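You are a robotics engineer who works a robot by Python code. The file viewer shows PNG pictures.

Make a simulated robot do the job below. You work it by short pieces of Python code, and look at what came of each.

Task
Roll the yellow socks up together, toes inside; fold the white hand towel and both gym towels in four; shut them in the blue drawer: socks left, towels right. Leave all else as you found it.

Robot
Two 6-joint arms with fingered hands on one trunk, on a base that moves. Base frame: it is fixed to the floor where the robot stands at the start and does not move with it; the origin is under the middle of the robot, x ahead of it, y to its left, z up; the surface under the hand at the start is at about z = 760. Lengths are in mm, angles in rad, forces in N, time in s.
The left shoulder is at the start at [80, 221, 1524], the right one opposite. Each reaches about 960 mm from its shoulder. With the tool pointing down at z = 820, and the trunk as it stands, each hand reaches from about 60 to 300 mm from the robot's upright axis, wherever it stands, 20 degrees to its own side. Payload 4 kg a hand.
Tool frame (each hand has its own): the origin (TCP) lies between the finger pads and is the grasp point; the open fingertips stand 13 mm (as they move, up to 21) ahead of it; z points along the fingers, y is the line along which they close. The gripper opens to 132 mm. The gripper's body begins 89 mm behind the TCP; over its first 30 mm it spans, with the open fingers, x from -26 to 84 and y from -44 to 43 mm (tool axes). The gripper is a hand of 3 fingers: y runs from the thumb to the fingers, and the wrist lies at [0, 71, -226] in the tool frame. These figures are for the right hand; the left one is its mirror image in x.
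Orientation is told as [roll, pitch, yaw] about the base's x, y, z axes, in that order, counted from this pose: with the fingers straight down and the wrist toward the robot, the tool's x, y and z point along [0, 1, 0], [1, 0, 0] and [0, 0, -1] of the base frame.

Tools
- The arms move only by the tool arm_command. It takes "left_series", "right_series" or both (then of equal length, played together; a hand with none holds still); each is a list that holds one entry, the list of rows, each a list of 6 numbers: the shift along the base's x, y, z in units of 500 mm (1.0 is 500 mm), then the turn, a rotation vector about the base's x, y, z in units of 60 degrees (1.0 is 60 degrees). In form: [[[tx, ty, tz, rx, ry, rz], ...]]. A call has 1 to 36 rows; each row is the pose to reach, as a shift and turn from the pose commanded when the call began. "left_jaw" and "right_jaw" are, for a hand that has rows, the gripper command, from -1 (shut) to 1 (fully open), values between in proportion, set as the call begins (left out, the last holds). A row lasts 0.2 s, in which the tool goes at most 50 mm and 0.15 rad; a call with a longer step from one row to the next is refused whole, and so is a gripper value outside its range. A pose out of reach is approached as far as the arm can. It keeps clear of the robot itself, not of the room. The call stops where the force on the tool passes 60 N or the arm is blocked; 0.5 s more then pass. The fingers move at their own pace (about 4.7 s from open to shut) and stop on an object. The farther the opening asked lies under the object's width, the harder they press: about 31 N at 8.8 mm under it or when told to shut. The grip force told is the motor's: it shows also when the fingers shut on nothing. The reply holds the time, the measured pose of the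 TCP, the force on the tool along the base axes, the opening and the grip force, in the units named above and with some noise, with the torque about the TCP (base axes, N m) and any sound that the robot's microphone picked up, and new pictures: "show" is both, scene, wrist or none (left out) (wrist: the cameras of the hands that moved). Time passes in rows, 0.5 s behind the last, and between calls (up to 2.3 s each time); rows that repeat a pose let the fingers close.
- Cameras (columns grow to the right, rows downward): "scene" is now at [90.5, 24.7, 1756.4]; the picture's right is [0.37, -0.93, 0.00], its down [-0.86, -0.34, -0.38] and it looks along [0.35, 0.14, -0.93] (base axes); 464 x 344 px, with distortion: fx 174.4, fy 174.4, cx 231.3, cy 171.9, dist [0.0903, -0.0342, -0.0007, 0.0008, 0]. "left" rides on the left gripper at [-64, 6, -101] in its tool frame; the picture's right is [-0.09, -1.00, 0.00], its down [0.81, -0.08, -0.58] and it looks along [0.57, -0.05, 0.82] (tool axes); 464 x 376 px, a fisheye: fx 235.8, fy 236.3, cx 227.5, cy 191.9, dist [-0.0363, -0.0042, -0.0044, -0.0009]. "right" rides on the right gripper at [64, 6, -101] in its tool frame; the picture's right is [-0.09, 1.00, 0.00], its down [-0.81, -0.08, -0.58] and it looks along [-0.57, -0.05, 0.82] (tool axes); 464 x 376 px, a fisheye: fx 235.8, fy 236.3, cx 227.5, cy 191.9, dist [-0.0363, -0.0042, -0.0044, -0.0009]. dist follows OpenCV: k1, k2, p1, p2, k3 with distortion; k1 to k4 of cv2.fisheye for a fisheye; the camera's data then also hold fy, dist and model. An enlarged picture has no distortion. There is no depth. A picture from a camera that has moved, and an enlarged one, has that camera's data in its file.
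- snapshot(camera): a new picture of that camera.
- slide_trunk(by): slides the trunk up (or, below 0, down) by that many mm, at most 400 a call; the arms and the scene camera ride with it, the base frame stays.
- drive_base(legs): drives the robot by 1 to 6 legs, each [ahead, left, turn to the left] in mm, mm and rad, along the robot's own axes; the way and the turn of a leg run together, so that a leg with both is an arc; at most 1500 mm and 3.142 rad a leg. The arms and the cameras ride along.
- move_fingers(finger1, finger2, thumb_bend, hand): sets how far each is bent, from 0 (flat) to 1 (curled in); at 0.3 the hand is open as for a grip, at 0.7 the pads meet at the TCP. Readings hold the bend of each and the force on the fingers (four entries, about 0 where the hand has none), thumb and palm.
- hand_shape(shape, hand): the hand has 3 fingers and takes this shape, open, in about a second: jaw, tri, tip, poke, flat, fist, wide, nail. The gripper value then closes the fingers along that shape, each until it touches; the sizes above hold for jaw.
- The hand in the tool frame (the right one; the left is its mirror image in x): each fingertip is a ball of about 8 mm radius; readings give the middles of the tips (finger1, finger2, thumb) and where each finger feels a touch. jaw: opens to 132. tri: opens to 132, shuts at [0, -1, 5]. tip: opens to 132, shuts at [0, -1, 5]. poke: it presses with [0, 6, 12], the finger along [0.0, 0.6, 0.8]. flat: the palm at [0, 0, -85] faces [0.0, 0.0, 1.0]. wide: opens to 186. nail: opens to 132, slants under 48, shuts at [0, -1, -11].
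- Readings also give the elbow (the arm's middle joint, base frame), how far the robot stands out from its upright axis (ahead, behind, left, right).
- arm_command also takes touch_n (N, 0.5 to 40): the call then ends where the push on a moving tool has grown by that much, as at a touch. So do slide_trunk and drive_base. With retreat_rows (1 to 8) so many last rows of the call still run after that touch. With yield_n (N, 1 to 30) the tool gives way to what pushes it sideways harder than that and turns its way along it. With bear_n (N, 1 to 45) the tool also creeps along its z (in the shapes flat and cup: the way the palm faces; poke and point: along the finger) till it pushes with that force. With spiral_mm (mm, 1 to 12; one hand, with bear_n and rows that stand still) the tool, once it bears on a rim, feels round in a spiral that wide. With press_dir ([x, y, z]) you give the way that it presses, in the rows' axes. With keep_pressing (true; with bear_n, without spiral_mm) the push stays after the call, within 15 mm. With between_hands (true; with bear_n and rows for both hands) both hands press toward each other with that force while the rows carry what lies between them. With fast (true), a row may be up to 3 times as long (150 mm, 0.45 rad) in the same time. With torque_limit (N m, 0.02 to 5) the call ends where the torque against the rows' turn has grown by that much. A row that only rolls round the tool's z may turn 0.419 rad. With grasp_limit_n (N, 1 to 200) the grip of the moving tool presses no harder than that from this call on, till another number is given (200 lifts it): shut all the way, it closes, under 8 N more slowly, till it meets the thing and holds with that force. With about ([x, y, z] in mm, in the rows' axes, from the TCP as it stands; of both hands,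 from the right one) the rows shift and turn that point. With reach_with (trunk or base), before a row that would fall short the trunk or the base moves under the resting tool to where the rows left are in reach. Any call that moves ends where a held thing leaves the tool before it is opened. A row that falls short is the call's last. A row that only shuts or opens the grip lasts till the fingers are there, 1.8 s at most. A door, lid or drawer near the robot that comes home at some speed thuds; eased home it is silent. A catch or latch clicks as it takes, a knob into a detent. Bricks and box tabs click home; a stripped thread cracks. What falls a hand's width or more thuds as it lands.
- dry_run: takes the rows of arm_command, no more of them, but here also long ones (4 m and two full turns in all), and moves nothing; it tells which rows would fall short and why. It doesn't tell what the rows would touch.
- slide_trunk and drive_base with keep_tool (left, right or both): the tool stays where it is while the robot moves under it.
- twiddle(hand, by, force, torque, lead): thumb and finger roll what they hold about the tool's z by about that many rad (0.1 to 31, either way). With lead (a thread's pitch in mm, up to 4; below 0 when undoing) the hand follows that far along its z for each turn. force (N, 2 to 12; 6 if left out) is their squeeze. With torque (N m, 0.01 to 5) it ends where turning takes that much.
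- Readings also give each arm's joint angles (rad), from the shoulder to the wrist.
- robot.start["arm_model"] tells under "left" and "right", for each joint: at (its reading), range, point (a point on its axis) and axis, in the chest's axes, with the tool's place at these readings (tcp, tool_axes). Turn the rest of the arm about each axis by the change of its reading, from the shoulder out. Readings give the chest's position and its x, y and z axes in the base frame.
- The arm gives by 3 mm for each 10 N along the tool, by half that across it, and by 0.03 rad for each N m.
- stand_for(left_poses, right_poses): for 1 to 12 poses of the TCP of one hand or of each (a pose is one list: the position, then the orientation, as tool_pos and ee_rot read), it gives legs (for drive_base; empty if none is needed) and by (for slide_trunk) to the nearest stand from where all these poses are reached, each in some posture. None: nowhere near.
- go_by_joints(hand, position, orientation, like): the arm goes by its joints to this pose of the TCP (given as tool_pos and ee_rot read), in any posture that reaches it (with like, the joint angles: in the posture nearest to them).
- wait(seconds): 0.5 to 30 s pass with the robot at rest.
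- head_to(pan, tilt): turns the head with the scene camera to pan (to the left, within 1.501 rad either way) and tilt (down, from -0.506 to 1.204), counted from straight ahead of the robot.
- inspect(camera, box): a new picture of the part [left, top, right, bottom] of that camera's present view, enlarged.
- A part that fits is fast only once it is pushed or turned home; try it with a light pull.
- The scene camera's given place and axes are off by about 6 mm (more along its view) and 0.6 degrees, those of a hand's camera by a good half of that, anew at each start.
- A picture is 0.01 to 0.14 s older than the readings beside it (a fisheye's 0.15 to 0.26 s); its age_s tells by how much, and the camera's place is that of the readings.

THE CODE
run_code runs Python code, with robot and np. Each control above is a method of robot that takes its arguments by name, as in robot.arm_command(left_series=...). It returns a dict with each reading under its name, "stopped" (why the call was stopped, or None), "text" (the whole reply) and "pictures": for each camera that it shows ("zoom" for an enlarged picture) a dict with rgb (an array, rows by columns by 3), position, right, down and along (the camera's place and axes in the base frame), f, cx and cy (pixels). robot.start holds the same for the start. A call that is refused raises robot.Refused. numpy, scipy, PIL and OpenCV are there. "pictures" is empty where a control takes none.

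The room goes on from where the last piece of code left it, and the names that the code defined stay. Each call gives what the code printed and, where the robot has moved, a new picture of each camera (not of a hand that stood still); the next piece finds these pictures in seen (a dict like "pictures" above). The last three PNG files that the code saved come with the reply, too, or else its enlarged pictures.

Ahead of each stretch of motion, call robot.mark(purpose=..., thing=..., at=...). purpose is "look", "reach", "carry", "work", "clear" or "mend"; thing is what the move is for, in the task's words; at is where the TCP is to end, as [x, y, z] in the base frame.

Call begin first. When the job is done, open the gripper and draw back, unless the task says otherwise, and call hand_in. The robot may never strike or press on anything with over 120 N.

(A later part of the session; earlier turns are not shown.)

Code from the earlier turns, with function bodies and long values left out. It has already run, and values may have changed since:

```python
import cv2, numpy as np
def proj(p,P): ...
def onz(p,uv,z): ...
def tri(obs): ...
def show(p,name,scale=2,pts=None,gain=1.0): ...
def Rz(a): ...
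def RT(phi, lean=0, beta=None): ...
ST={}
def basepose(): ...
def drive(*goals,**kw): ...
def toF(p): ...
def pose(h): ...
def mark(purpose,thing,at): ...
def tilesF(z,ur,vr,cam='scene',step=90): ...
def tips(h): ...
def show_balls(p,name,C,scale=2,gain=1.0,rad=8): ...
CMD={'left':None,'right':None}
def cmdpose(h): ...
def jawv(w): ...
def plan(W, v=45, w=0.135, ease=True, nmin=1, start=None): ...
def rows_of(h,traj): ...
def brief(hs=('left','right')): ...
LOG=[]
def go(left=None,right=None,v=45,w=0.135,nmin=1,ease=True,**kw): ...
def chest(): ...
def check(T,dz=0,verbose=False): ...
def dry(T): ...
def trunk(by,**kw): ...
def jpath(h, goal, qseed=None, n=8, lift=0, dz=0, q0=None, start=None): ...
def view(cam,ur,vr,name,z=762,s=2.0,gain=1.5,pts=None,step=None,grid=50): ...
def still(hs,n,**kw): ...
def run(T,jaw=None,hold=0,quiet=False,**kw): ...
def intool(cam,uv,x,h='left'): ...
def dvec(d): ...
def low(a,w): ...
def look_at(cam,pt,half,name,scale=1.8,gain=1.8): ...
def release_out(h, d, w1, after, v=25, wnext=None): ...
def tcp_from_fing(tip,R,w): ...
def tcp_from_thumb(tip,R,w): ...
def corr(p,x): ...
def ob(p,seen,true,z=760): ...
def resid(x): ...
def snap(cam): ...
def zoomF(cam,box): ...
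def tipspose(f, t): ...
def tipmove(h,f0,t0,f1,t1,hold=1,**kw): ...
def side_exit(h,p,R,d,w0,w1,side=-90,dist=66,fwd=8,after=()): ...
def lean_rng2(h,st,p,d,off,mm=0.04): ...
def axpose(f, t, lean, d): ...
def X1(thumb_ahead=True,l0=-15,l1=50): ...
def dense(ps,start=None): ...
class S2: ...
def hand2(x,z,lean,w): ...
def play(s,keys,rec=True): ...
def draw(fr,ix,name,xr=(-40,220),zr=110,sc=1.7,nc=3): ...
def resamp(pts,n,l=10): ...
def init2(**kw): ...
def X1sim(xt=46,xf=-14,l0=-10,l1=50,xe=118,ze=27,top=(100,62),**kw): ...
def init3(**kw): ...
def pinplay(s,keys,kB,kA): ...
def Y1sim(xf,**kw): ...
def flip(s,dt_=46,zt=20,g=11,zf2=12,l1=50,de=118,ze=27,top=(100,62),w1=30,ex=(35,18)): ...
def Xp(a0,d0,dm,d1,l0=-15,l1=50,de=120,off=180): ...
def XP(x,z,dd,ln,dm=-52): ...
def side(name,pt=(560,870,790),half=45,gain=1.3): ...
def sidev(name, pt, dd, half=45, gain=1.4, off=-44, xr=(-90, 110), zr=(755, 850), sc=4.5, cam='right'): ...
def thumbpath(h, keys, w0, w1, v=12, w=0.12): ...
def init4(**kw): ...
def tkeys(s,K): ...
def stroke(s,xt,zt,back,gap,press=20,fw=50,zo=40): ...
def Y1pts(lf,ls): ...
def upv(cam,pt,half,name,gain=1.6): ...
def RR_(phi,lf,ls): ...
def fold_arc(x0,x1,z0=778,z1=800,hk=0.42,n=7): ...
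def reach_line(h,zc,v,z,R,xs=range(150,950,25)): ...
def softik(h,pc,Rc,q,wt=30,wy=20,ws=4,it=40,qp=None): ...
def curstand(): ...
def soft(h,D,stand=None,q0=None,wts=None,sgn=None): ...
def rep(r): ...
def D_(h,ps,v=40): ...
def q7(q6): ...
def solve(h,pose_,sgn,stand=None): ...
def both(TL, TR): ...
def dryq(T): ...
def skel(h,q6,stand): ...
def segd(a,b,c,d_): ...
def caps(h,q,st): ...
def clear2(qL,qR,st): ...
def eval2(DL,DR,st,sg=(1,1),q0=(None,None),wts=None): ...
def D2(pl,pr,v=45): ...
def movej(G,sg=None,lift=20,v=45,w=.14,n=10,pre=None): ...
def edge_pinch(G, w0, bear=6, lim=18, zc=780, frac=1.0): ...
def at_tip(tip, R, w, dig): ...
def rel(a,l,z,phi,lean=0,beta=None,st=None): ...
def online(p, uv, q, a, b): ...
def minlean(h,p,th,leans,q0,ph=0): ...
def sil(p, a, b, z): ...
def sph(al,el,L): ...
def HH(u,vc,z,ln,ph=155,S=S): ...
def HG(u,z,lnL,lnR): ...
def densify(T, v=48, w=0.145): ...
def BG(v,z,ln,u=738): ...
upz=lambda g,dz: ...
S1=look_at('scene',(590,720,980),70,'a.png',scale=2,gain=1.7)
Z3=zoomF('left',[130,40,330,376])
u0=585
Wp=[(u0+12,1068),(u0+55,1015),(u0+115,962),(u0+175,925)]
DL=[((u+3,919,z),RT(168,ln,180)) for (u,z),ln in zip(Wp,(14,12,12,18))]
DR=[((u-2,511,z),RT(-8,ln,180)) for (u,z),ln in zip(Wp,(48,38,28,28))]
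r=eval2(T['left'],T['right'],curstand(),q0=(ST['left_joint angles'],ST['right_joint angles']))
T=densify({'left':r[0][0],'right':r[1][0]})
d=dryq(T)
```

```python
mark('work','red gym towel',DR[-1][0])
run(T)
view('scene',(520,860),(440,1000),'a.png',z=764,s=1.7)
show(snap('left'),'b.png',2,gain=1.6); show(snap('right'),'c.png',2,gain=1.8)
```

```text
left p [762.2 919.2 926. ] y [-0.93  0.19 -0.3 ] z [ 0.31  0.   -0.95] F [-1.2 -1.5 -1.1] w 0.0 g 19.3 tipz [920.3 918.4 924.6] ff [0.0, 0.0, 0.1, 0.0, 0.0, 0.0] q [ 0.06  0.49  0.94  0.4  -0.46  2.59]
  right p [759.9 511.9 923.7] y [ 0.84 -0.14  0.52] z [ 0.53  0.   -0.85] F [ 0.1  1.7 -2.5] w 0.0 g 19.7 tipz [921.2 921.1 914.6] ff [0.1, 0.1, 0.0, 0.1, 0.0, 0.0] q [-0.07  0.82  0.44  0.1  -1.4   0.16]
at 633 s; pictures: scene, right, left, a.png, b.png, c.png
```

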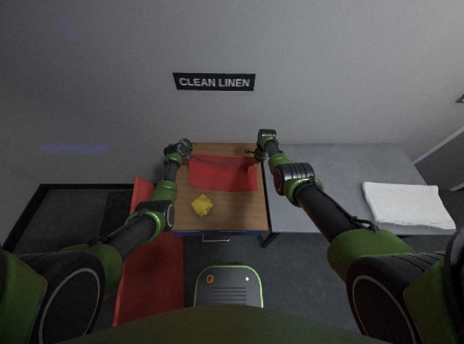

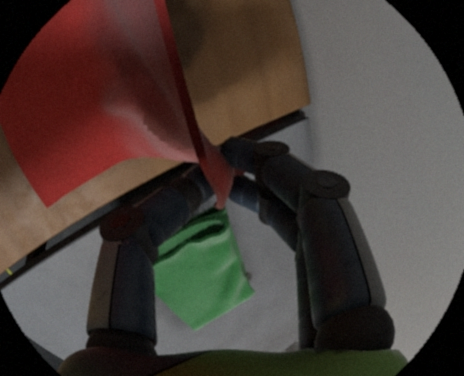

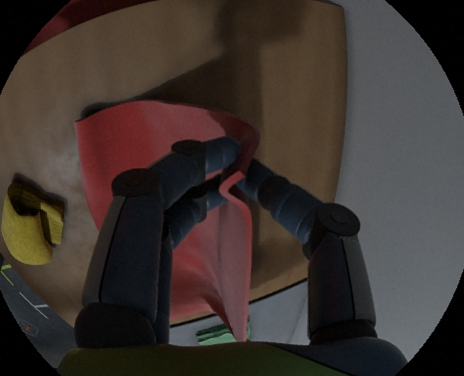

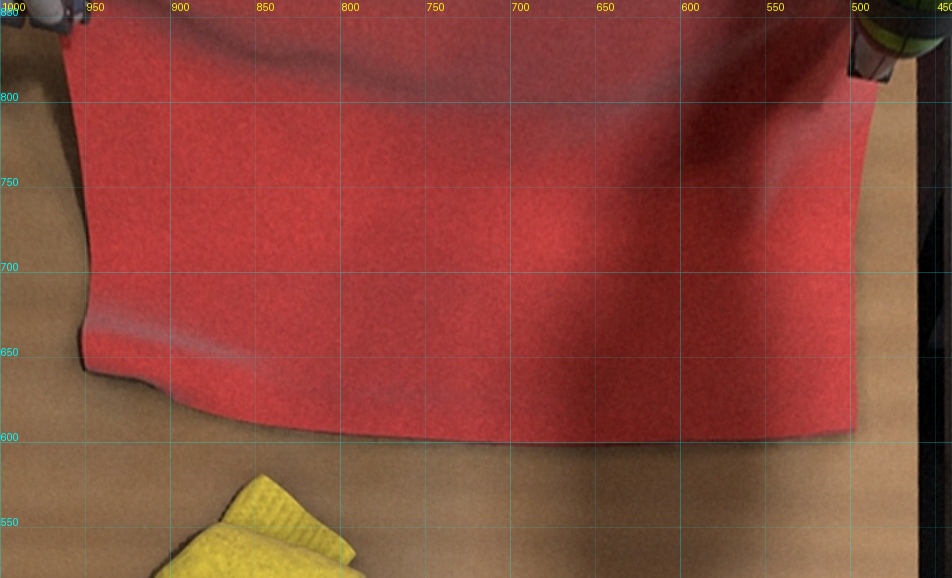

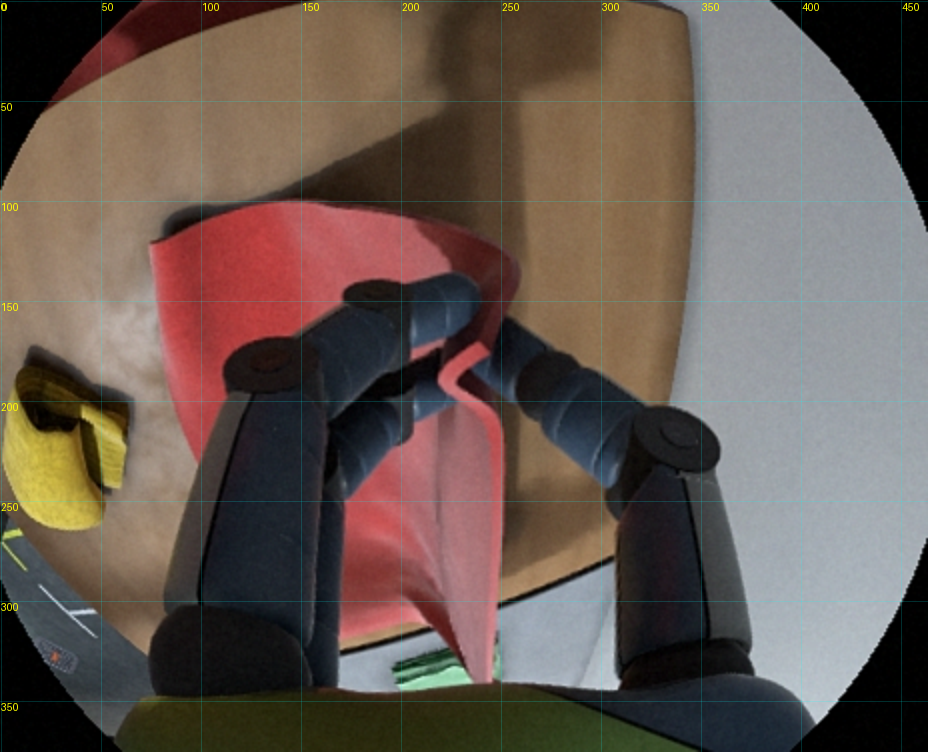

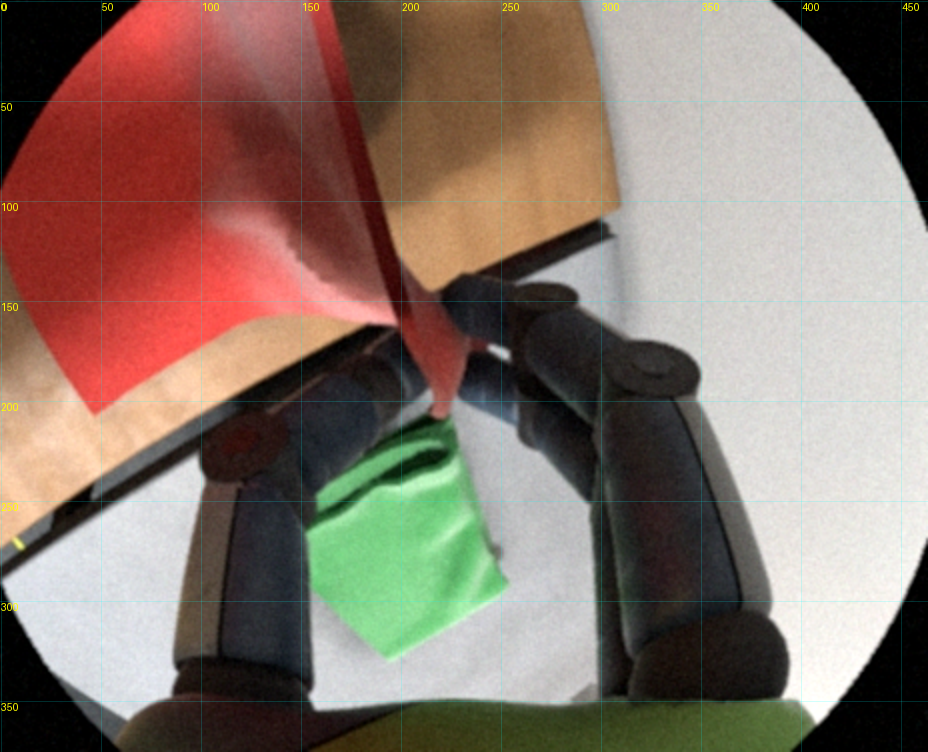

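```python
Z1=look_at('left',(650,930,768),40,'a.png',scale=2,gain=2.2)
Z2=look_at('scene',(650,910,768),14,'b.png',scale=2,gain=2.0)
Z3=look_at('right',(630,900,768),40,'c.png',scale=2,gain=2.2) if 0<proj(snap('right'),np.array([630,900,768.])).ravel()[1]<376 else None
```

```text
at 633 s; pictures: a.png, b.png
```

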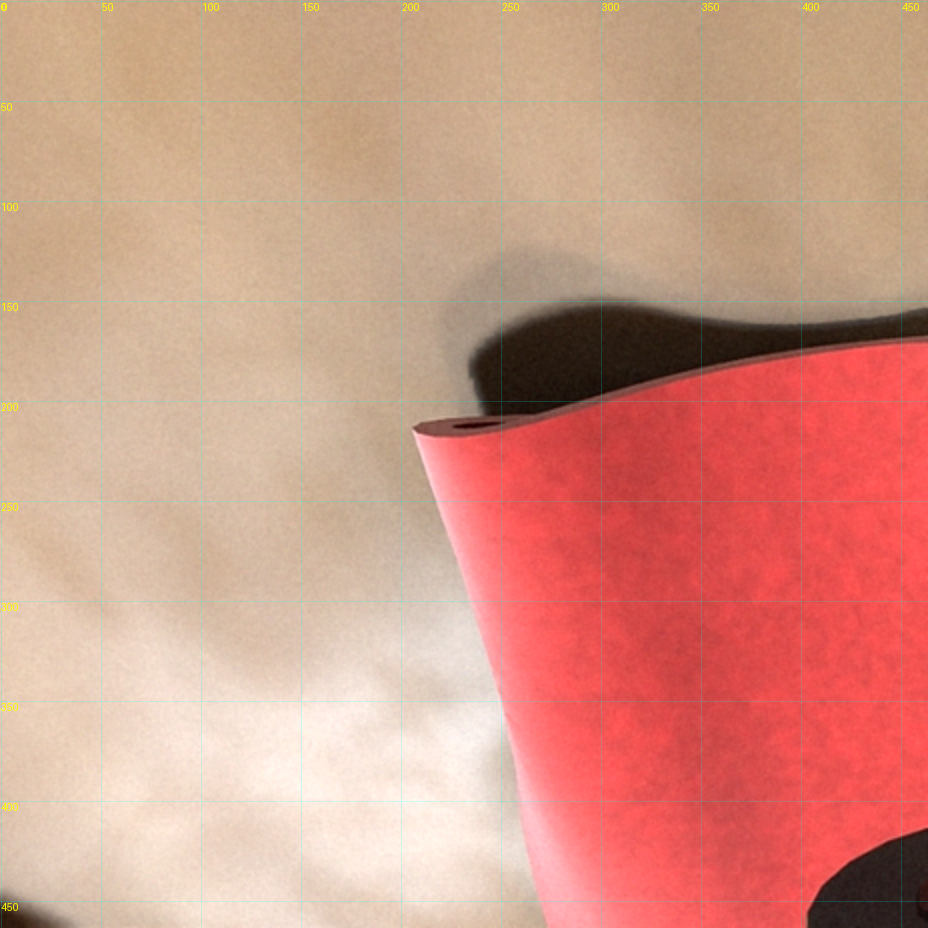

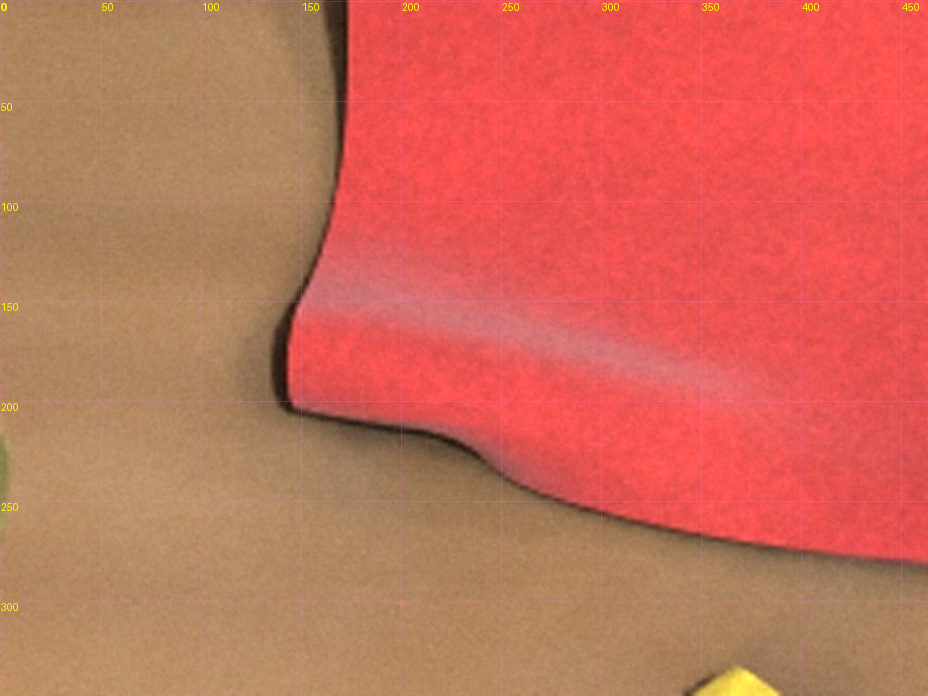

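```python
mark('work','red gym towel',(830,511,925))
drive((66,675,0)); CMD['left']=CMD['right']=None; brief()
view('scene',(520,860),(440,1000),'a.png',z=764,s=1.7)
Z1=look_at('left',(700,930,768),50,'b.png',scale=1.5,gain=2.2)
```

```text
drive [[67.85 -0.07 -0.  ]] stopped None -> [ 64.4 677.1  -0.1]
  left p [828.  915.3 926.8] y [-0.93  0.2  -0.3 ] z [ 0.31  0.   -0.95] F [-0.8 -1.3 -1.3] w 0.0 g 19.5 tipz [921.1 919.2 925.4] ff [0.1, 0.1, 0.0, 0.0, 0.1, 0.0] q [ 0.06  0.49  0.94  0.4  -0.46  2.59]
  right p [823.6 507.9 924.6] y [ 0.84 -0.15  0.53] z [ 0.53 -0.   -0.85] F [-0.2  1.6 -3. ] w 0.0 g 19.3 tipz [922.1 922.  915.5] ff [0.0, 0.1, 0.0, 0.0, 0.0, 0.0] q [-0.07  0.82  0.44  0.1  -1.39  0.16]
at 636 s; pictures: scene, right, left, a.png, b.png
```

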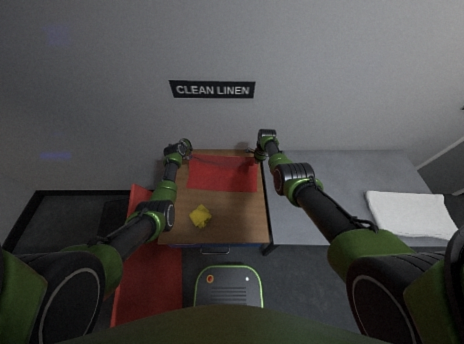

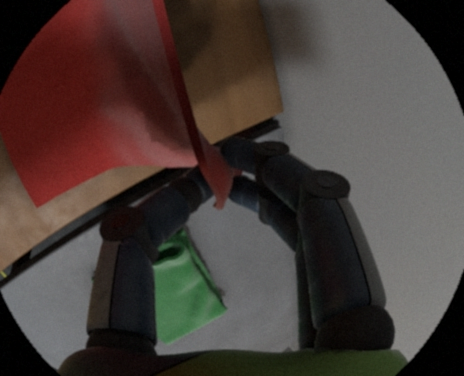

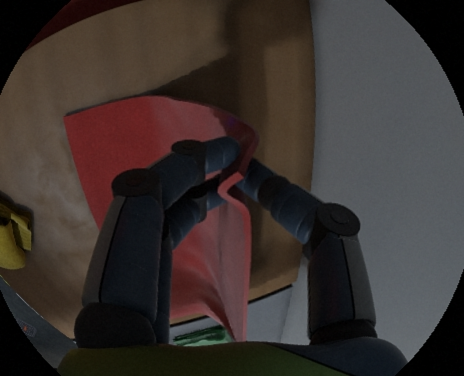

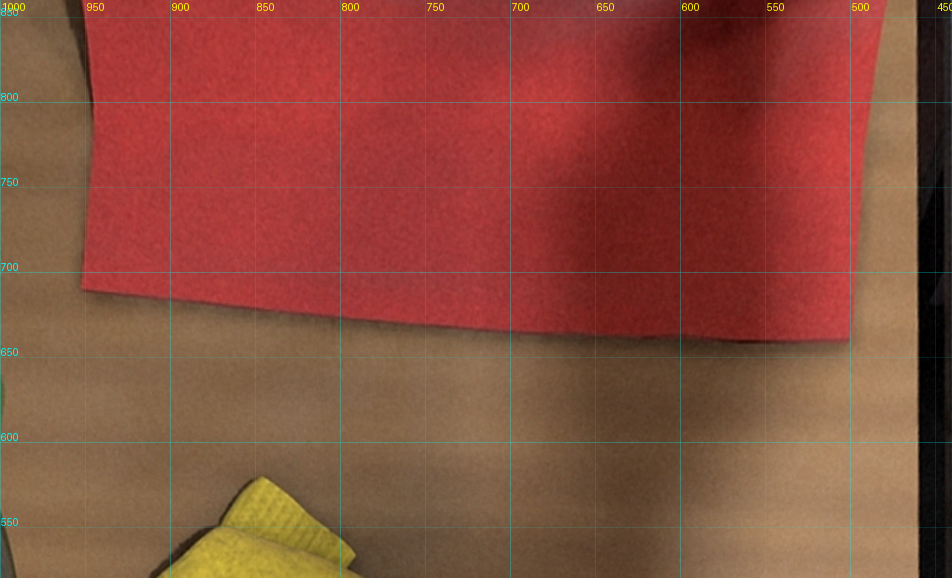

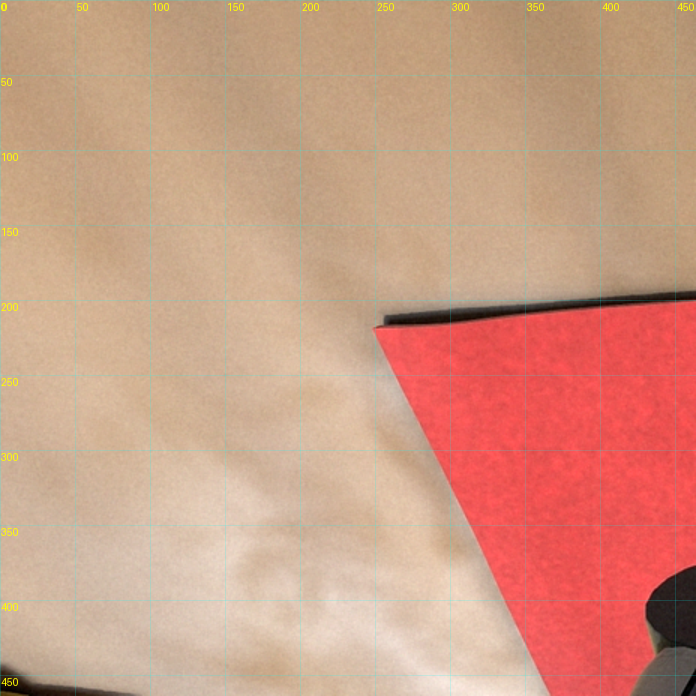

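```python
P=[(140,884),(103,850),(60,820),(24,795)]
DL=[((690+a,v,z),RT(167,ln,177)) for (a,z),ln,v in zip(P,(24,32,41,46),(918,921,923,925))]
DR=[((660+a,v,z),RT(-6,ln,177)) for (a,z),ln,v in zip(P,(36,43,49,52),(512,516,519,521))]
T=plan({'left':DL,'right':DR},v=20,w=.1)
r=eval2(T['left'],T['right'],curstand(),q0=(ST['left_joint angles'],ST['right_joint angles'])); print(rep(r[0]),'|',rep(r[1]),r[2:])
T=densify({'left':r[0][0],'right':r[1][0]}); d=dryq(T); print(d,len(T['left']))
if r[2]<6 and r[3]<2 and d==['every row is in reach']:
    mark('work','red gym towel',DR[-1][0])
    run(T)
    view('scene',(560,880),(440,1000),'a.png',z=770,s=1.7)
    show(snap('left'),'b.png',2,gain=1.8); show(snap('right'),'c.png',2,gain=1.8)
```

```text
start dev [ 0. -1.] max tilt 5 yaw 5 end [1. 1.] perr 0.1 dq 0.44 | start dev [0. 0.] max tilt 0 yaw 0 end [ 0. -0.] perr 0.0 dq 0.13 (np.float64(4.723721478643074), np.float64(0.08275836472327419), np.float64(266.1909634719021), np.float64(262.3844488026908))
['every row is in reach'] 11
  left p [715.5 925.1 794. ] y [-0.68  0.22 -0.7 ] z [ 0.71 -0.05 -0.71] F [-1.1 -0.6 -1.4] w 0.0 g 19.1 tipz [788.2 785.5 797.2] ff [0.0, 0.0, 0.0, 0.0, 0.0, 0.0] q [ 0.15  0.3   0.5   2.66 -0.74  0.22]
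  right p [683.9 521.2 794.7] y [ 0.61 -0.09  0.79] z [ 0.79 -0.04 -0.62] F [ 0.   2.2 -3.5] w 0.0 g 18.6 tipz [794.7 795.7 784.4] ff [0.1, 0.0, 0.0, 0.0, 0.0, 0.1] q [-0.17  0.18  0.99 -0.02 -0.96  0.27]
at 638 s; pictures: scene, right, left, a.png, b.png, c.png
```

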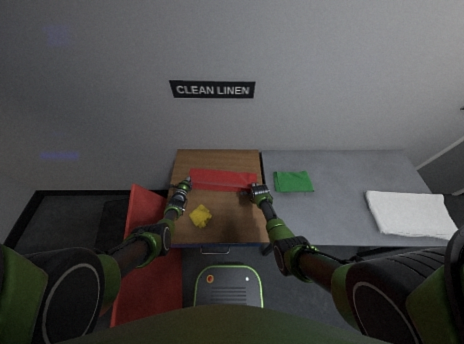

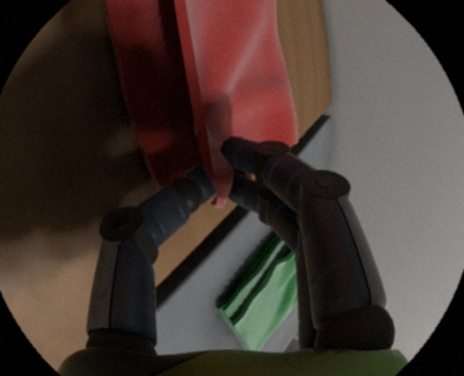

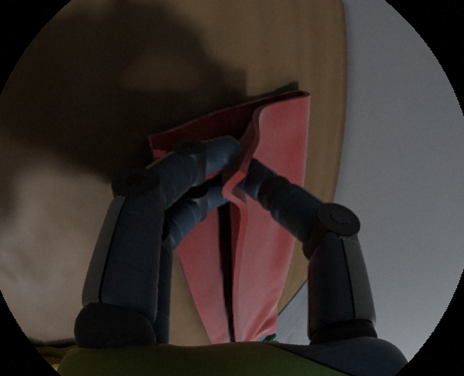

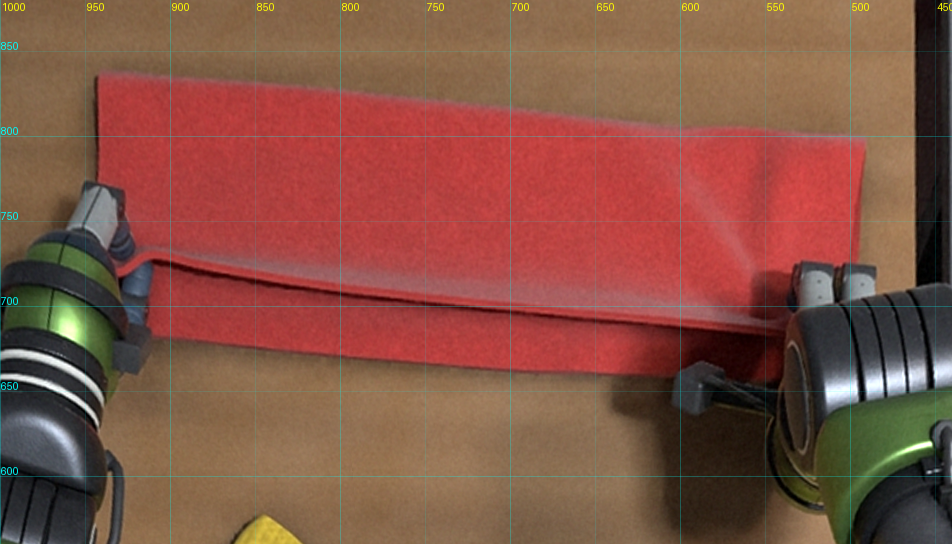

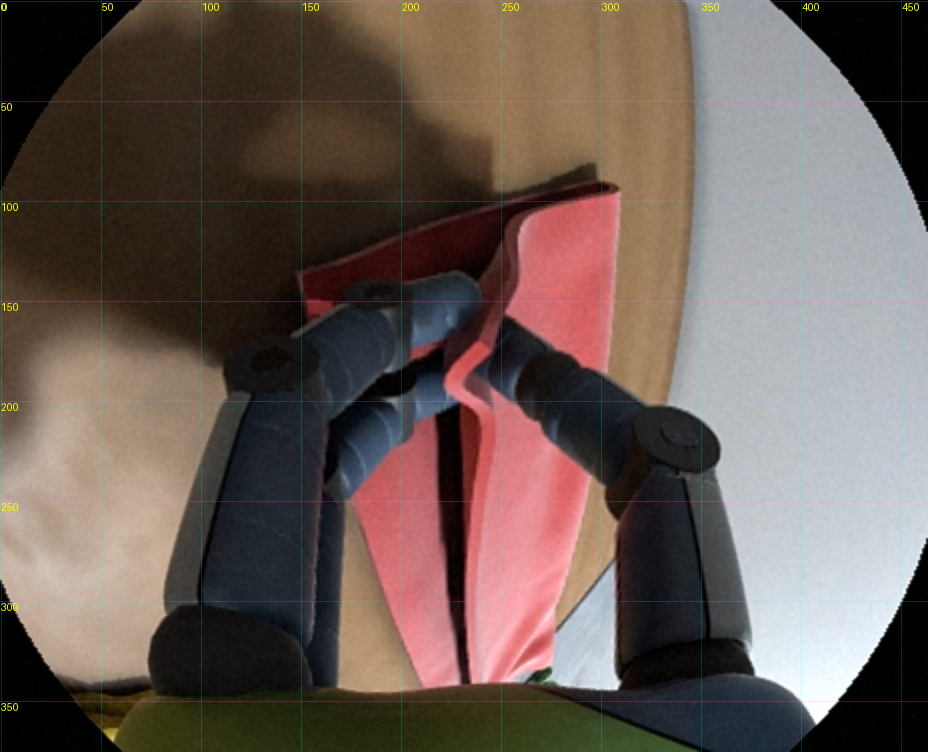

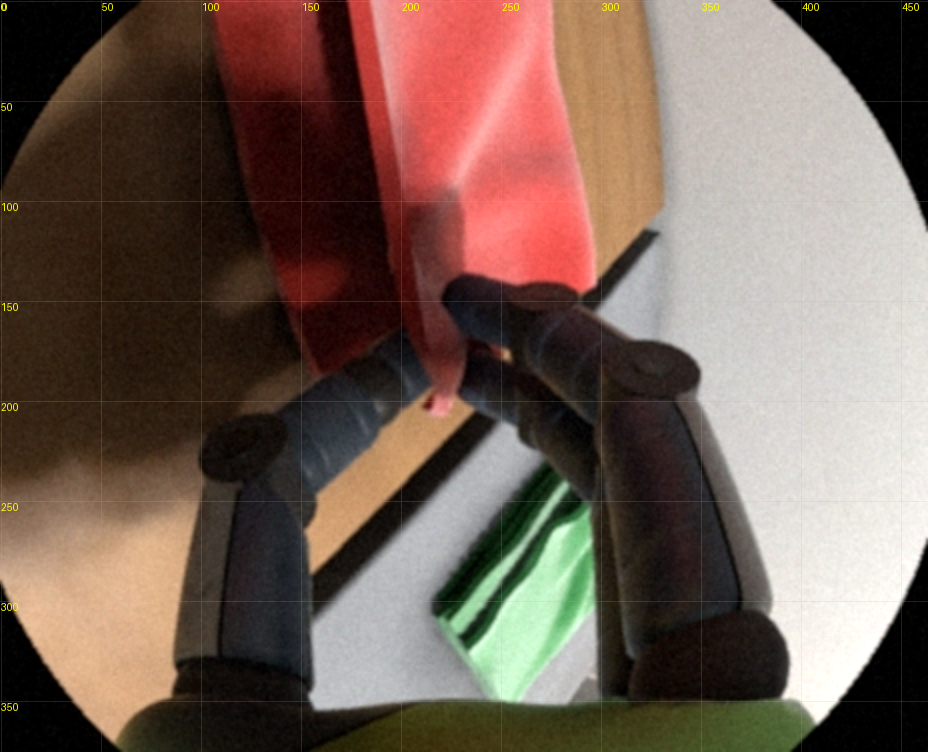

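```python
pL,RL_=cmdpose('left'); pR,RR_=cmdpose('right')
go(left=[(pL+[-7,0,-2],RL_)],right=[(pR+[-6,0,-2],RR_)],v=5,quiet=True)
pL,RL_=cmdpose('left'); pR,RR_=cmdpose('right')
mark('clear','red gym towel',(625,520,840))
n=5; T={'left':[(pL-RL_[:,1]*12*(i+1)/n+[0,-1,0],RL_) for i in range(n)],'right':[(pR+RR_[:,1]*12*(i+1)/n+[0,1,0],RR_) for i in range(n)]}
run(T,jaw={'left':26,'right':26},quiet=True)
pL,RL_=cmdpose('left'); pR,RR_=cmdpose('right')
T=plan({'left':[(pL+[-22,0,2],RL_),(pL+[-48,0,10],RL_),(pL+[-70,5,60],RL_)],'right':[(pR+[-22,0,2],RR_),(pR+[-48,0,10],RR_),(pR+[-62,10,60],RR_)]},v=16)
print(dryq(T)); run(T)
view('scene',(560,880),(440,1000),'a.png',z=770,s=1.7)
show(snap('left'),'b.png',2,gain=1.8); show(snap('right'),'c.png',2,gain=1.8)
```

```text
['every row is in reach']
  left p [646.1 926.  860.2] y [-0.68  0.22 -0.7 ] z [ 0.71 -0.05 -0.71] F [-1.3  0.1 -1.6] w 27.9 g 0.0 tipz [843.1 839.6 872.5] ff [0.1, 0.1, 0.1, 0.0, 0.0, 0.0] q [ 0.19 -0.11  1.27  2.26 -0.47  0.67]
  right p [623.  531.  861.3] y [ 0.61 -0.09  0.79] z [ 0.79 -0.04 -0.62] F [ 0.1  1.1 -3.3] w 27.4 g 0.0 tipz [875.3 874.3 840.7] ff [0.1, 0.0, 0.1, 0.0, 0.0, 0.1] q [-0.23 -0.06  1.48 -0.03 -1.22  0.32]
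at 643 s; pictures: scene, right, left, a.png, b.png, c.png
```

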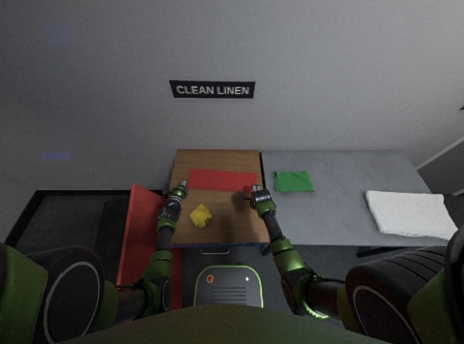

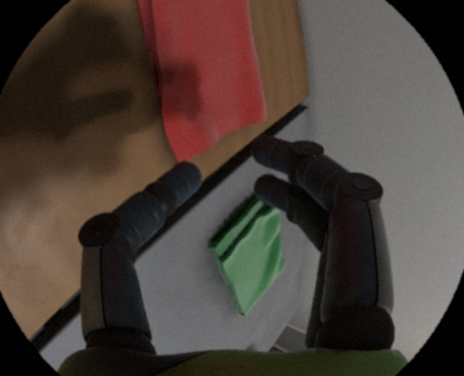

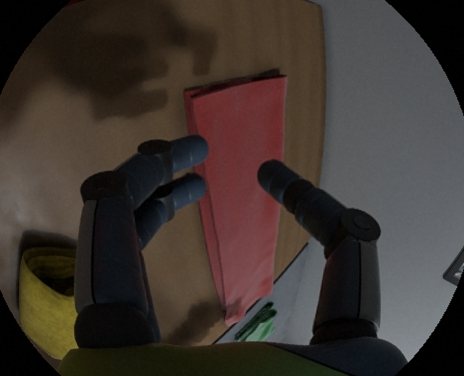

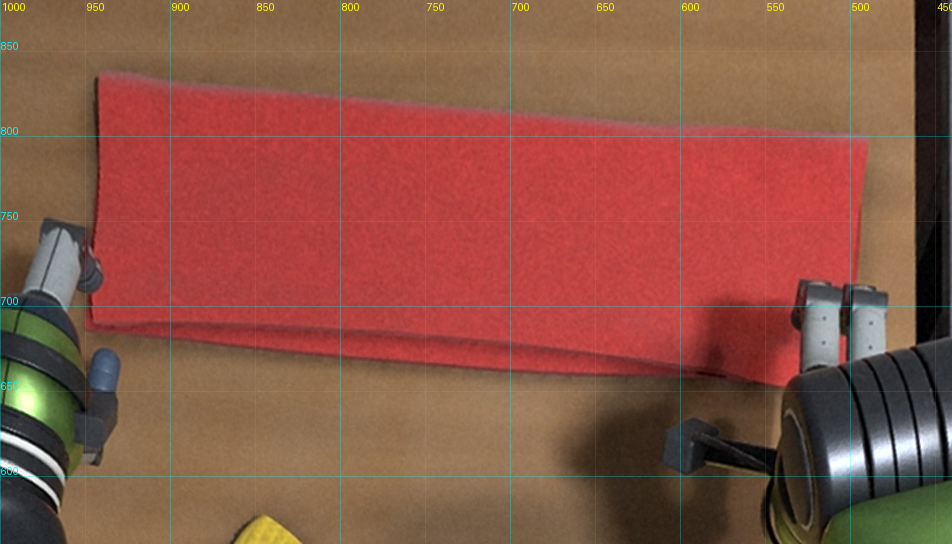

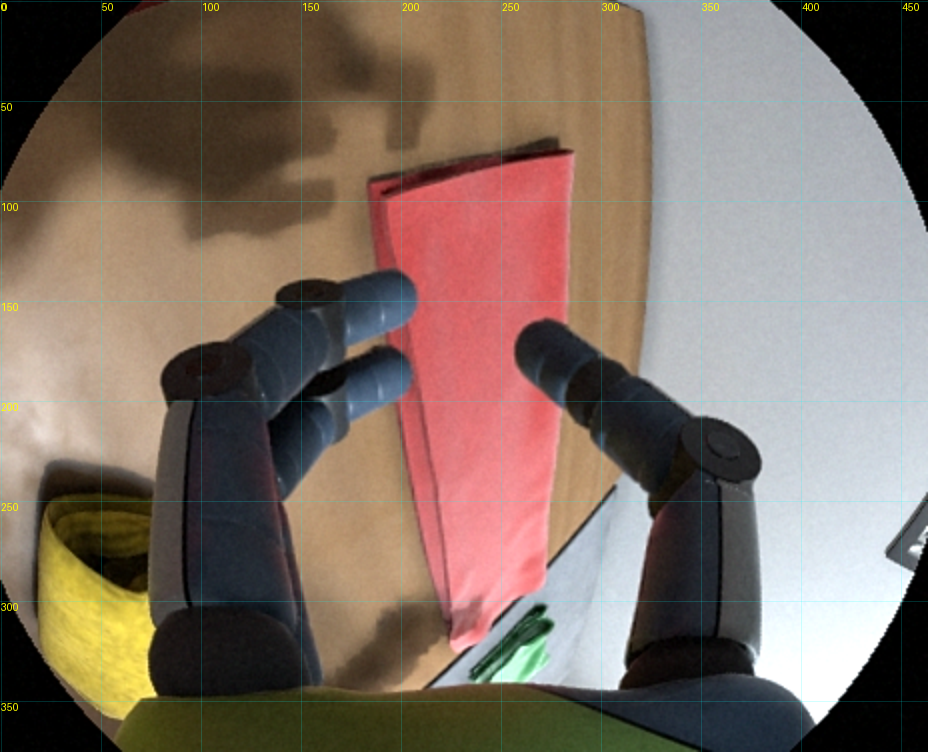

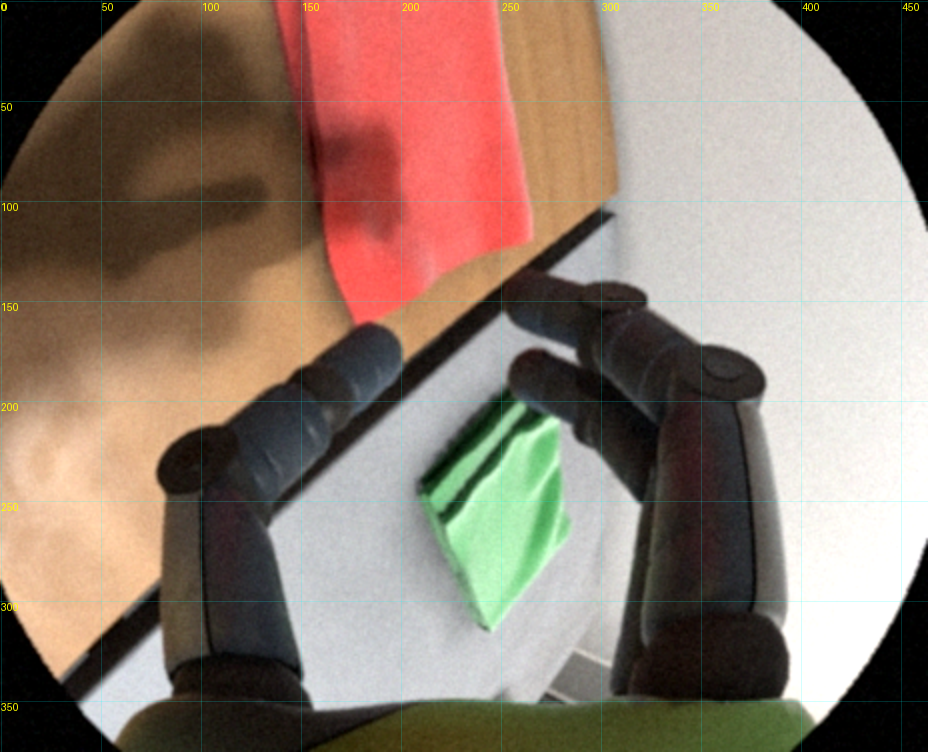

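```python
Z1=look_at('right',(690,510,770),45,'a.png',scale=1.8,gain=2.2)
Z2=look_at('left',(690,510,770),22,'b.png',scale=1.8,gain=2.0)
for i,t in enumerate(LOG[-45:]):
    d={l.split(':')[0]:l.split(':',1)[1] for l in t.split('\n') if ':' in l}
    if i<32:
        print(i,t.split('\n')[0][:30],[ (k[:7],d[k]) for k in d if k in('left_tool_pos','right_tool_pos','left_gripper_width','right_gripper_width')])
```

```text
0 t: 480.9 [('left_to', ' [728.7, 832.7, 1254.1]'), ('left_gr', ' 0.0'), ('right_t', ' [554.9, 661.3, 1254.8]'), ('right_g', ' 0.0')]
1 t: 494.0 [('left_to', ' [715.1, 338.0, 1010.8]'), ('left_gr', ' 0.0'), ('right_t', ' [497.4, 248.0, 1009.4]'), ('right_g', ' 0.0')]
2 t: 498.7 [('left_to', ' [476.4, 474.0, 830.6]'), ('left_gr', ' 29.8'), ('right_t', ' [497.1, 248.5, 1009.5]'), ('right_g', ' 0.0')]
3 t: 500.2 [('left_to', ' [458.6, 447.0, 782.3]'), ('left_gr', ' 32.1'), ('right_t', ' [497.1, 248.4, 1009.6]'), ('right_g', ' 0.0')]
4 t: 501.2 [('left_to', ' [458.7, 446.7, 776.5]'), ('left_gr', ' 32.5'), ('right_t', ' [497.0, 248.5, 1009.6]'), ('right_g', ' 0.0')]
5 t: 503.2 [('left_to', ' [470.7, 437.3, 776.5]'), ('left_gr', ' 0.0'), ('right_t', ' [497.0, 248.5, 1009.5]'), ('right_g', ' 0.0')]
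6 t: 506.4 [('left_to', ' [531.4, 506.8, 1089.5]'), ('left_gr', ' 0.0'), ('right_t', ' [605.0, 144.6, 1088.8]'), ('right_g', ' 0.0')]
7 t: 511.5 [('left_to', ' [533.4, 498.1, 1089.4]'), ('left_gr', ' 0.0'), ('right_t', ' [604.7, 148.9, 1087.5]'), ('right_g', ' 0.0')]
8 t: 522.9 [('left_to', ' [642.3, 440.6, 872.7]'), ('left_gr', ' 0.0'), ('right_t', ' [709.0, 96.1, 870.4]'), ('right_g', ' 0.0')]
9 t: 524.0 [('left_to', ' [642.3, 440.8, 871.9]'), ('left_gr', ' 0.0'), ('right_t', ' [709.5, 96.3, 871.1]'), ('right_g', ' 0.0')]
10 t: 526.8 [('left_to', ' [636.7, 469.6, 871.9]'), ('left_gr', ' 0.0'), ('right_t', ' [709.7, 96.0, 871.4]'), ('right_g', ' 0.0')]
11 t: 534.0 [('left_to', ' [716.0, 342.0, 796.6]'), ('left_gr', ' 27.2'), ('right_t', ' [712.4, 97.0, 871.7]'), ('right_g', ' 0.0')]
12 t: 535.5 [('left_to', ' [700.6, 369.1, 794.8]'), ('left_gr', ' 27.2'), ('right_t', ' [712.4, 97.1, 871.8]'), ('right_g', ' 0.0')]
13 t: 537.3 [('left_to', ' [705.0, 362.8, 791.1]'), ('left_gr', ' 0.0'), ('right_t', ' [712.4, 97.1, 871.7]'), ('right_g', ' 0.0')]
14 t: 541.9 [('left_to', ' [670.3, 482.5, 1045.1]'), ('left_gr', ' 0.0'), ('right_t', ' [745.9, 94.4, 1044.9]'), ('right_g', ' 0.0')]
15 t: 545.7 [('left_to', ' [671.0, 488.2, 1101.0]'), ('left_gr', ' 0.0'), ('right_t', ' [746.6, 88.3, 1101.9]'), ('right_g', ' 0.0')]
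16 t: 552.8 [('left_to', ' [728.3, 500.2, 928.5]'), ('left_gr', ' 0.0'), ('right_t', ' [810.4, 104.6, 925.7]'), ('right_g', ' 0.0')]
17 t: 555.9 [('left_to', ' [606.2, 477.8, 794.8]'), ('left_gr', ' 0.0'), ('right_t', ' [689.4, 82.0, 795.4]'), ('right_g', ' 0.0')]
18 t: 560.0 [('left_to', ' [544.6, 454.2, 859.3]'), ('left_gr', ' 28.1'), ('right_t', ' [634.5, 24.8, 858.8]'), ('right_g', ' 27.9')]
19 t: 566.2 [('left_to', ' [735.0, 89.3, 827.6]'), ('left_gr', ' 31.6'), ('right_t', ' [649.3, -110.7, 929.7]'), ('right_g', ' 27.9')]
20 t: 567.5 [('left_to', ' [728.9, 85.0, 782.4]'), ('left_gr', ' 31.6'), ('right_t', ' [649.3, -110.5, 929.7]'), ('right_g', ' 27.9')]
21 t: 568.8 [('left_to', ' [729.3, 84.8, 777.5]'), ('left_gr', ' 32.0'), ('right_t', ' [649.0, -110.7, 929.7]'), ('right_g', ' 27.9')]
22 t: 570.8 [('left_to', ' [725.9, 98.7, 778.5]'), ('left_gr', ' 10.4'), ('right_t', ' [649.2, -110.4, 929.6]'), ('right_g', ' 27.9')]
23 t: 572.8 [('left_to', ' [715.4, 139.5, 847.1]'), ('left_gr', ' 7.0'), ('right_t', ' [648.7, -110.7, 929.6]'), ('right_g', ' 27.9')]
24 t: 574.2 [('left_to', ' [724.1, 97.5, 783.3]'), ('left_gr', ' 7.0'), ('right_t', ' [648.8, -110.9, 929.4]'), ('right_g', ' 27.9')]
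25 t: 576.3 [('left_to', ' [724.8, 92.7, 813.7]'), ('left_gr', ' 51.9'), ('right_t', ' [648.6, -110.7, 929.5]'), ('right_g', ' 27.9')]
26 t: 577.4 [('left_to', ' [730.2, 92.0, 782.3]'), ('left_gr', ' 51.9'), ('right_t', ' [648.7, -110.9, 929.5]'), ('right_g', ' 27.9')]
27 t: 578.6 [('left_to', ' [730.5, 91.0, 778.1]'), ('left_gr', ' 52.4'), ('right_t', ' [648.3, -110.9, 929.5]'), ('right_g', ' 27.9')]
28 t: 581.5 [('left_to', ' [727.9, 115.7, 778.2]'), ('left_gr', ' 6.8'), ('right_t', ' [648.6, -111.1, 929.5]'), ('right_g', ' 27.9')]
29 t: 583.2 [('left_to', ' [717.5, 151.3, 846.3]'), ('left_gr', ' 6.5'), ('right_t', ' [648.9, -110.6, 929.7]'), ('right_g', ' 27.9')]
30 t: 587.4 [('left_to', ' [651.7, 459.0, 810.1]'), ('left_gr', ' 6.1'), ('right_t', ' [648.8, -109.6, 929.9]'), ('right_g', ' 27.9')]
31 t: 588.7 [('left_to', ' [646.4, 469.6, 801.0]'), ('left_gr', ' 6.1'), ('right_t', ' [648.7, -109.7, 929.9]'), ('right_g', ' 27.9')]
at 643 s; pictures: a.png, b.png
```

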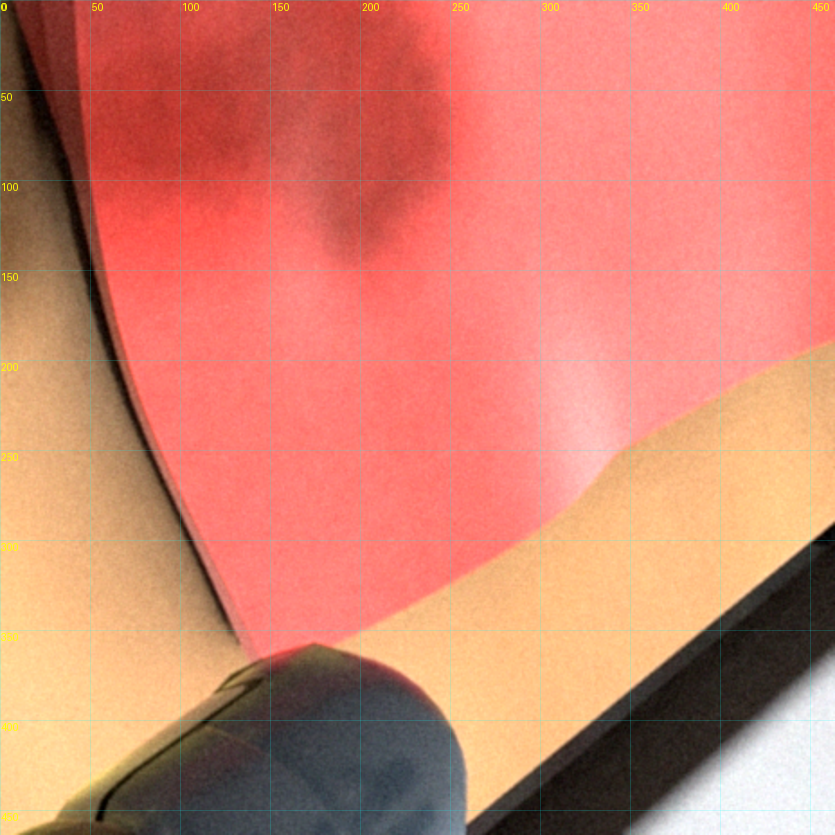

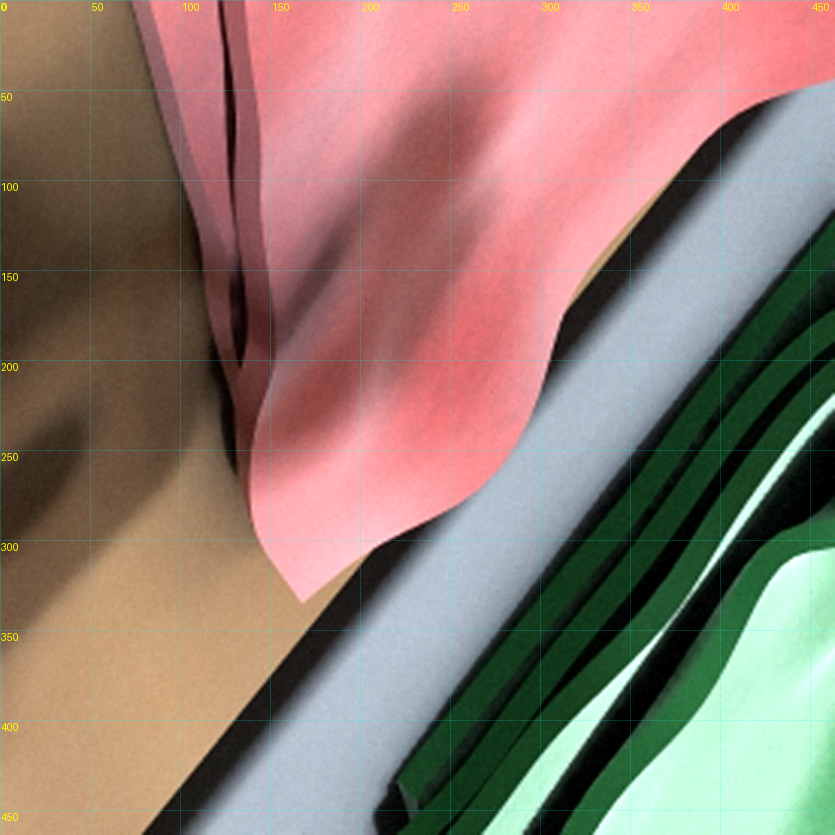

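```python
th=86.4; ax=dvec(th); EL=np.array([762,946,0.]); ER=np.array([727,497,0.])
def FP(s,z,ln): # s: distance from the left edge toward the right; ln>0 leans to the right
    p=EL-ax*s; p[2]=z
    return p,RT(th+180,ln,th+180)
path=[FP(20,830,-7),FP(20,778,-7),FP(44,778,-7),FP(82,846,0),FP(160,893,12),FP(250,897,25),FP(340,860,38),FP(395,812,45),FP(408,803,46)]
D=D_('right',path)
for st in [(195,690,0,1380),(195,690,8,1380),(195,690,15,1400),(150,690,15,1380),(195,690,0,1330),(150,690,10,1330),(195,690,20,1450)]:
    r=soft('right',D,st,sgn=1); print(st,rep(r),r[3][0].round(2),r[3][-1].round(2))
```

```text
(195, 690, 0, 1380) start dev [0. 0.] max tilt 5 yaw 2 end [0. 0.] perr 0.1 dq 0.35 [-0.71  0.89  0.46  0.49 -0.98  2.14] [ 0.3   0.31  1.    1.44 -1.77  1.29]
(195, 690, 8, 1380) start dev [ 0. -0.] max tilt 1 yaw 1 end [0. 0.] perr 0.0 dq 0.28 [-0.58  0.7   0.82  0.44 -1.13  2.25] [ 0.49  0.23  1.11  1.43 -1.82  1.32]
(195, 690, 15, 1400) start dev [ 0. -0.] max tilt 0 yaw 1 end [0. 0.] perr 0.0 dq 0.24 [-0.47  0.59  0.95  0.43 -1.14  2.27] [ 0.66  0.2   1.1   1.4  -1.87  1.26]
(150, 690, 15, 1380) start dev [ 0. -0.] max tilt 1 yaw 1 end [0. 0.] perr 0.0 dq 0.29 [-0.42  0.72  0.77  0.46 -1.13  2.2 ] [ 0.62  0.31  1.    1.42 -1.83  1.28]
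(195, 690, 0, 1330) start dev [ 0. -0.] max tilt 1 yaw 0 end [0. 0.] perr 0.0 dq 0.29 [-0.71  0.81  0.75  0.44 -1.18  2.25] [ 0.3   0.26  1.21  1.47 -1.79  1.46]
(150, 690, 10, 1330) start dev [ 0. -0.] max tilt 1 yaw 1 end [0. 0.] perr 0.0 dq 0.27 [-0.51  0.79  0.8   0.44 -1.21  2.24] [ 0.5   0.3   1.16  1.47 -1.82  1.44]
(195, 690, 20, 1450) start dev [ 0. -0.] max tilt 1 yaw 1 end [0. 1.] perr 0.0 dq 0.28 [-0.39  0.55  0.87  0.46 -1.04  2.21] [ 0.79  0.25  0.86  1.33 -1.86  1.06]
at 643 s; pictures: none, as the robot has not moved
```

```python
stF=(195,688,0,1330); b=basepose(); zc=curstand()[3]
off=np.array([b[0]-stF[0],b[1]-stF[1],zc-stF[3]]); print(off)
gR=FP(20,835,-7); gL=(np.array([600,1130,900.]),RT(130,10,130))
qa,da,pa=solve('left',gL,1,stF); qb,db,pb=solve('right',gR,1,stF); print(da,db,qa.round(2),qb.round(2),clear2(qa,qb,stF))
T=movej({'left':(gL[0]+off,gL[1]),'right':(gR[0]+off,gR[1])},sg={'left':1,'right':1},lift={'left':10,'right':10})
T=densify(T); print(len(T['left']),dryq(T))
for h in T: print(h,np.array([p for p,_ in T[h]])[::3].round(0).tolist())
r=eval2(T['left'],T['right'],curstand(),q0=(ST['left_joint angles'],ST['right_joint angles'])); print(r[2:])
```

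```text
[-130.53  -10.96  189.5 ]
[  4.17 -10.84] [ 0.01 -0.  ] [ 0.89  0.05  2.08  0.95 -1.87  1.96] [-0.71  0.82  0.76  0.43 -1.19  2.26] (np.float64(181.18778972834366), np.float64(277.63043240104486))
goal off left [  4.38 -11.35] 0.07457373496536861
Traceback (most recent call last):
  File "code286", line 5, in <module>
    T=movej({'left':(gL[0]+off,gL[1]),'right':(gR[0]+off,gR[1])},sg={'left':1,'right':1},lift={'left':10,'right':10})
  File "code159", line 11, in movej
    W=jpath(h,g,qseed=q,n=n,lift=lift if np.isscalar(lift) else lift[h])
  File "code18", line 13, in jpath
    s=np.zeros(7); s[JI]=qseed; q1,e,m=ik1(h,(p1-o)@Rb,Rb.T@goal[1],s); assert e<3e-3,e
                                                                               ^^^^^^
AssertionError: 0.04182021329125827
at 643 s; pictures: none, as the robot has not moved
```

```python
gL=(np.array([690,1120,880.]),RT(135,22,175))
qa,da,pa=solve('left',gL,1,stF); print(da,qa.round(2),clear2(qa,qb,stF))
T=movej({'left':(gL[0]+off,gL[1]),'right':(gR[0]+off,gR[1])},sg={'left':1,'right':1},lift={'left':10,'right':10})
T=densify(T); print(len(T['left']),dryq(T))
for h in T: print(h,np.array([p for p,_ in T[h]])[::3].round(0).tolist())
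r=eval2(T['left'],T['right'],curstand(),q0=(ST['left_joint angles'],ST['right_joint angles'])); print(r[2:])
```

```text
[ 0. -0.] [ 0.75  0.08  1.92  0.98 -1.62  1.76] (np.float64(123.73307629378752), np.float64(284.77912372894394))
14 ['every row is in reach']
left [[652.0, 928.0, 875.0], [685.0, 941.0, 962.0], [682.0, 972.0, 1045.0], [633.0, 1035.0, 1065.0], [570.0, 1099.0, 1069.0]]
right [[634.0, 540.0, 867.0], [683.0, 603.0, 893.0], [701.0, 688.0, 923.0], [686.0, 791.0, 962.0], [640.0, 898.0, 1015.0]]
(np.float64(0.7578638152657416), np.float64(0.004937318382646095), np.float64(123.8584716606725), np.float64(226.25185180778684))
at 643 s; pictures: scene
```

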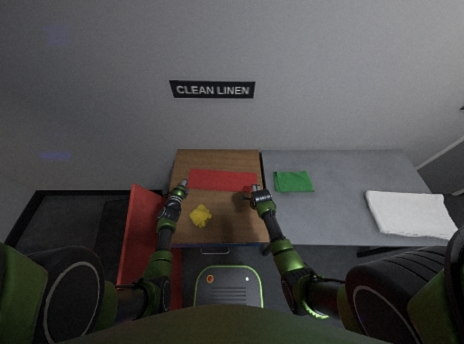

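```python
mark('reach','red gym towel',gR[0])
run(T,jaw={'right':52,'left':90},quiet=True)
drive((195,688,0)); CMD['left']=CMD['right']=None
trunk(-190); brief()
view('right',(660,880),(820,1020),'a.png',z=770,s=3.5)
view('scene',(560,880),(440,1000),'b.png',z=770,s=1.7)
```

```text
drive [[130.52  11.08   0.  ]] stopped None -> [201.4 689.2  -0.1]
trunk None [66.6, 715.7, 1329.4]
  left p [ 692.8 1119.9  879.7] y [-0.65  0.7  -0.28] z [ 0.37 -0.03 -0.93] F [-1.3 -0.6 -0.7] w 89.1 g 0.0 tipz [863.6 857.2 891.2] ff [0.0, 0.0, 0.0, 0.0, 0.1, 0.0] q [ 0.76  0.06  1.95  0.98 -1.63  1.77]
  right p [760.3 926.1 834.1] y [-0.06 -0.99  0.12] z [-0.01 -0.12 -0.99] F [-0.2 -0.6  0.6] w 52.2 g 0.0 tipz [832.3 833.4 825.7] ff [0.0, 0.1, 0.0, 0.0, 0.1, 0.1] q [-0.72  0.77  0.85  0.43 -1.23  2.28]
at 653 s; pictures: scene, right, left, a.png, b.png
```

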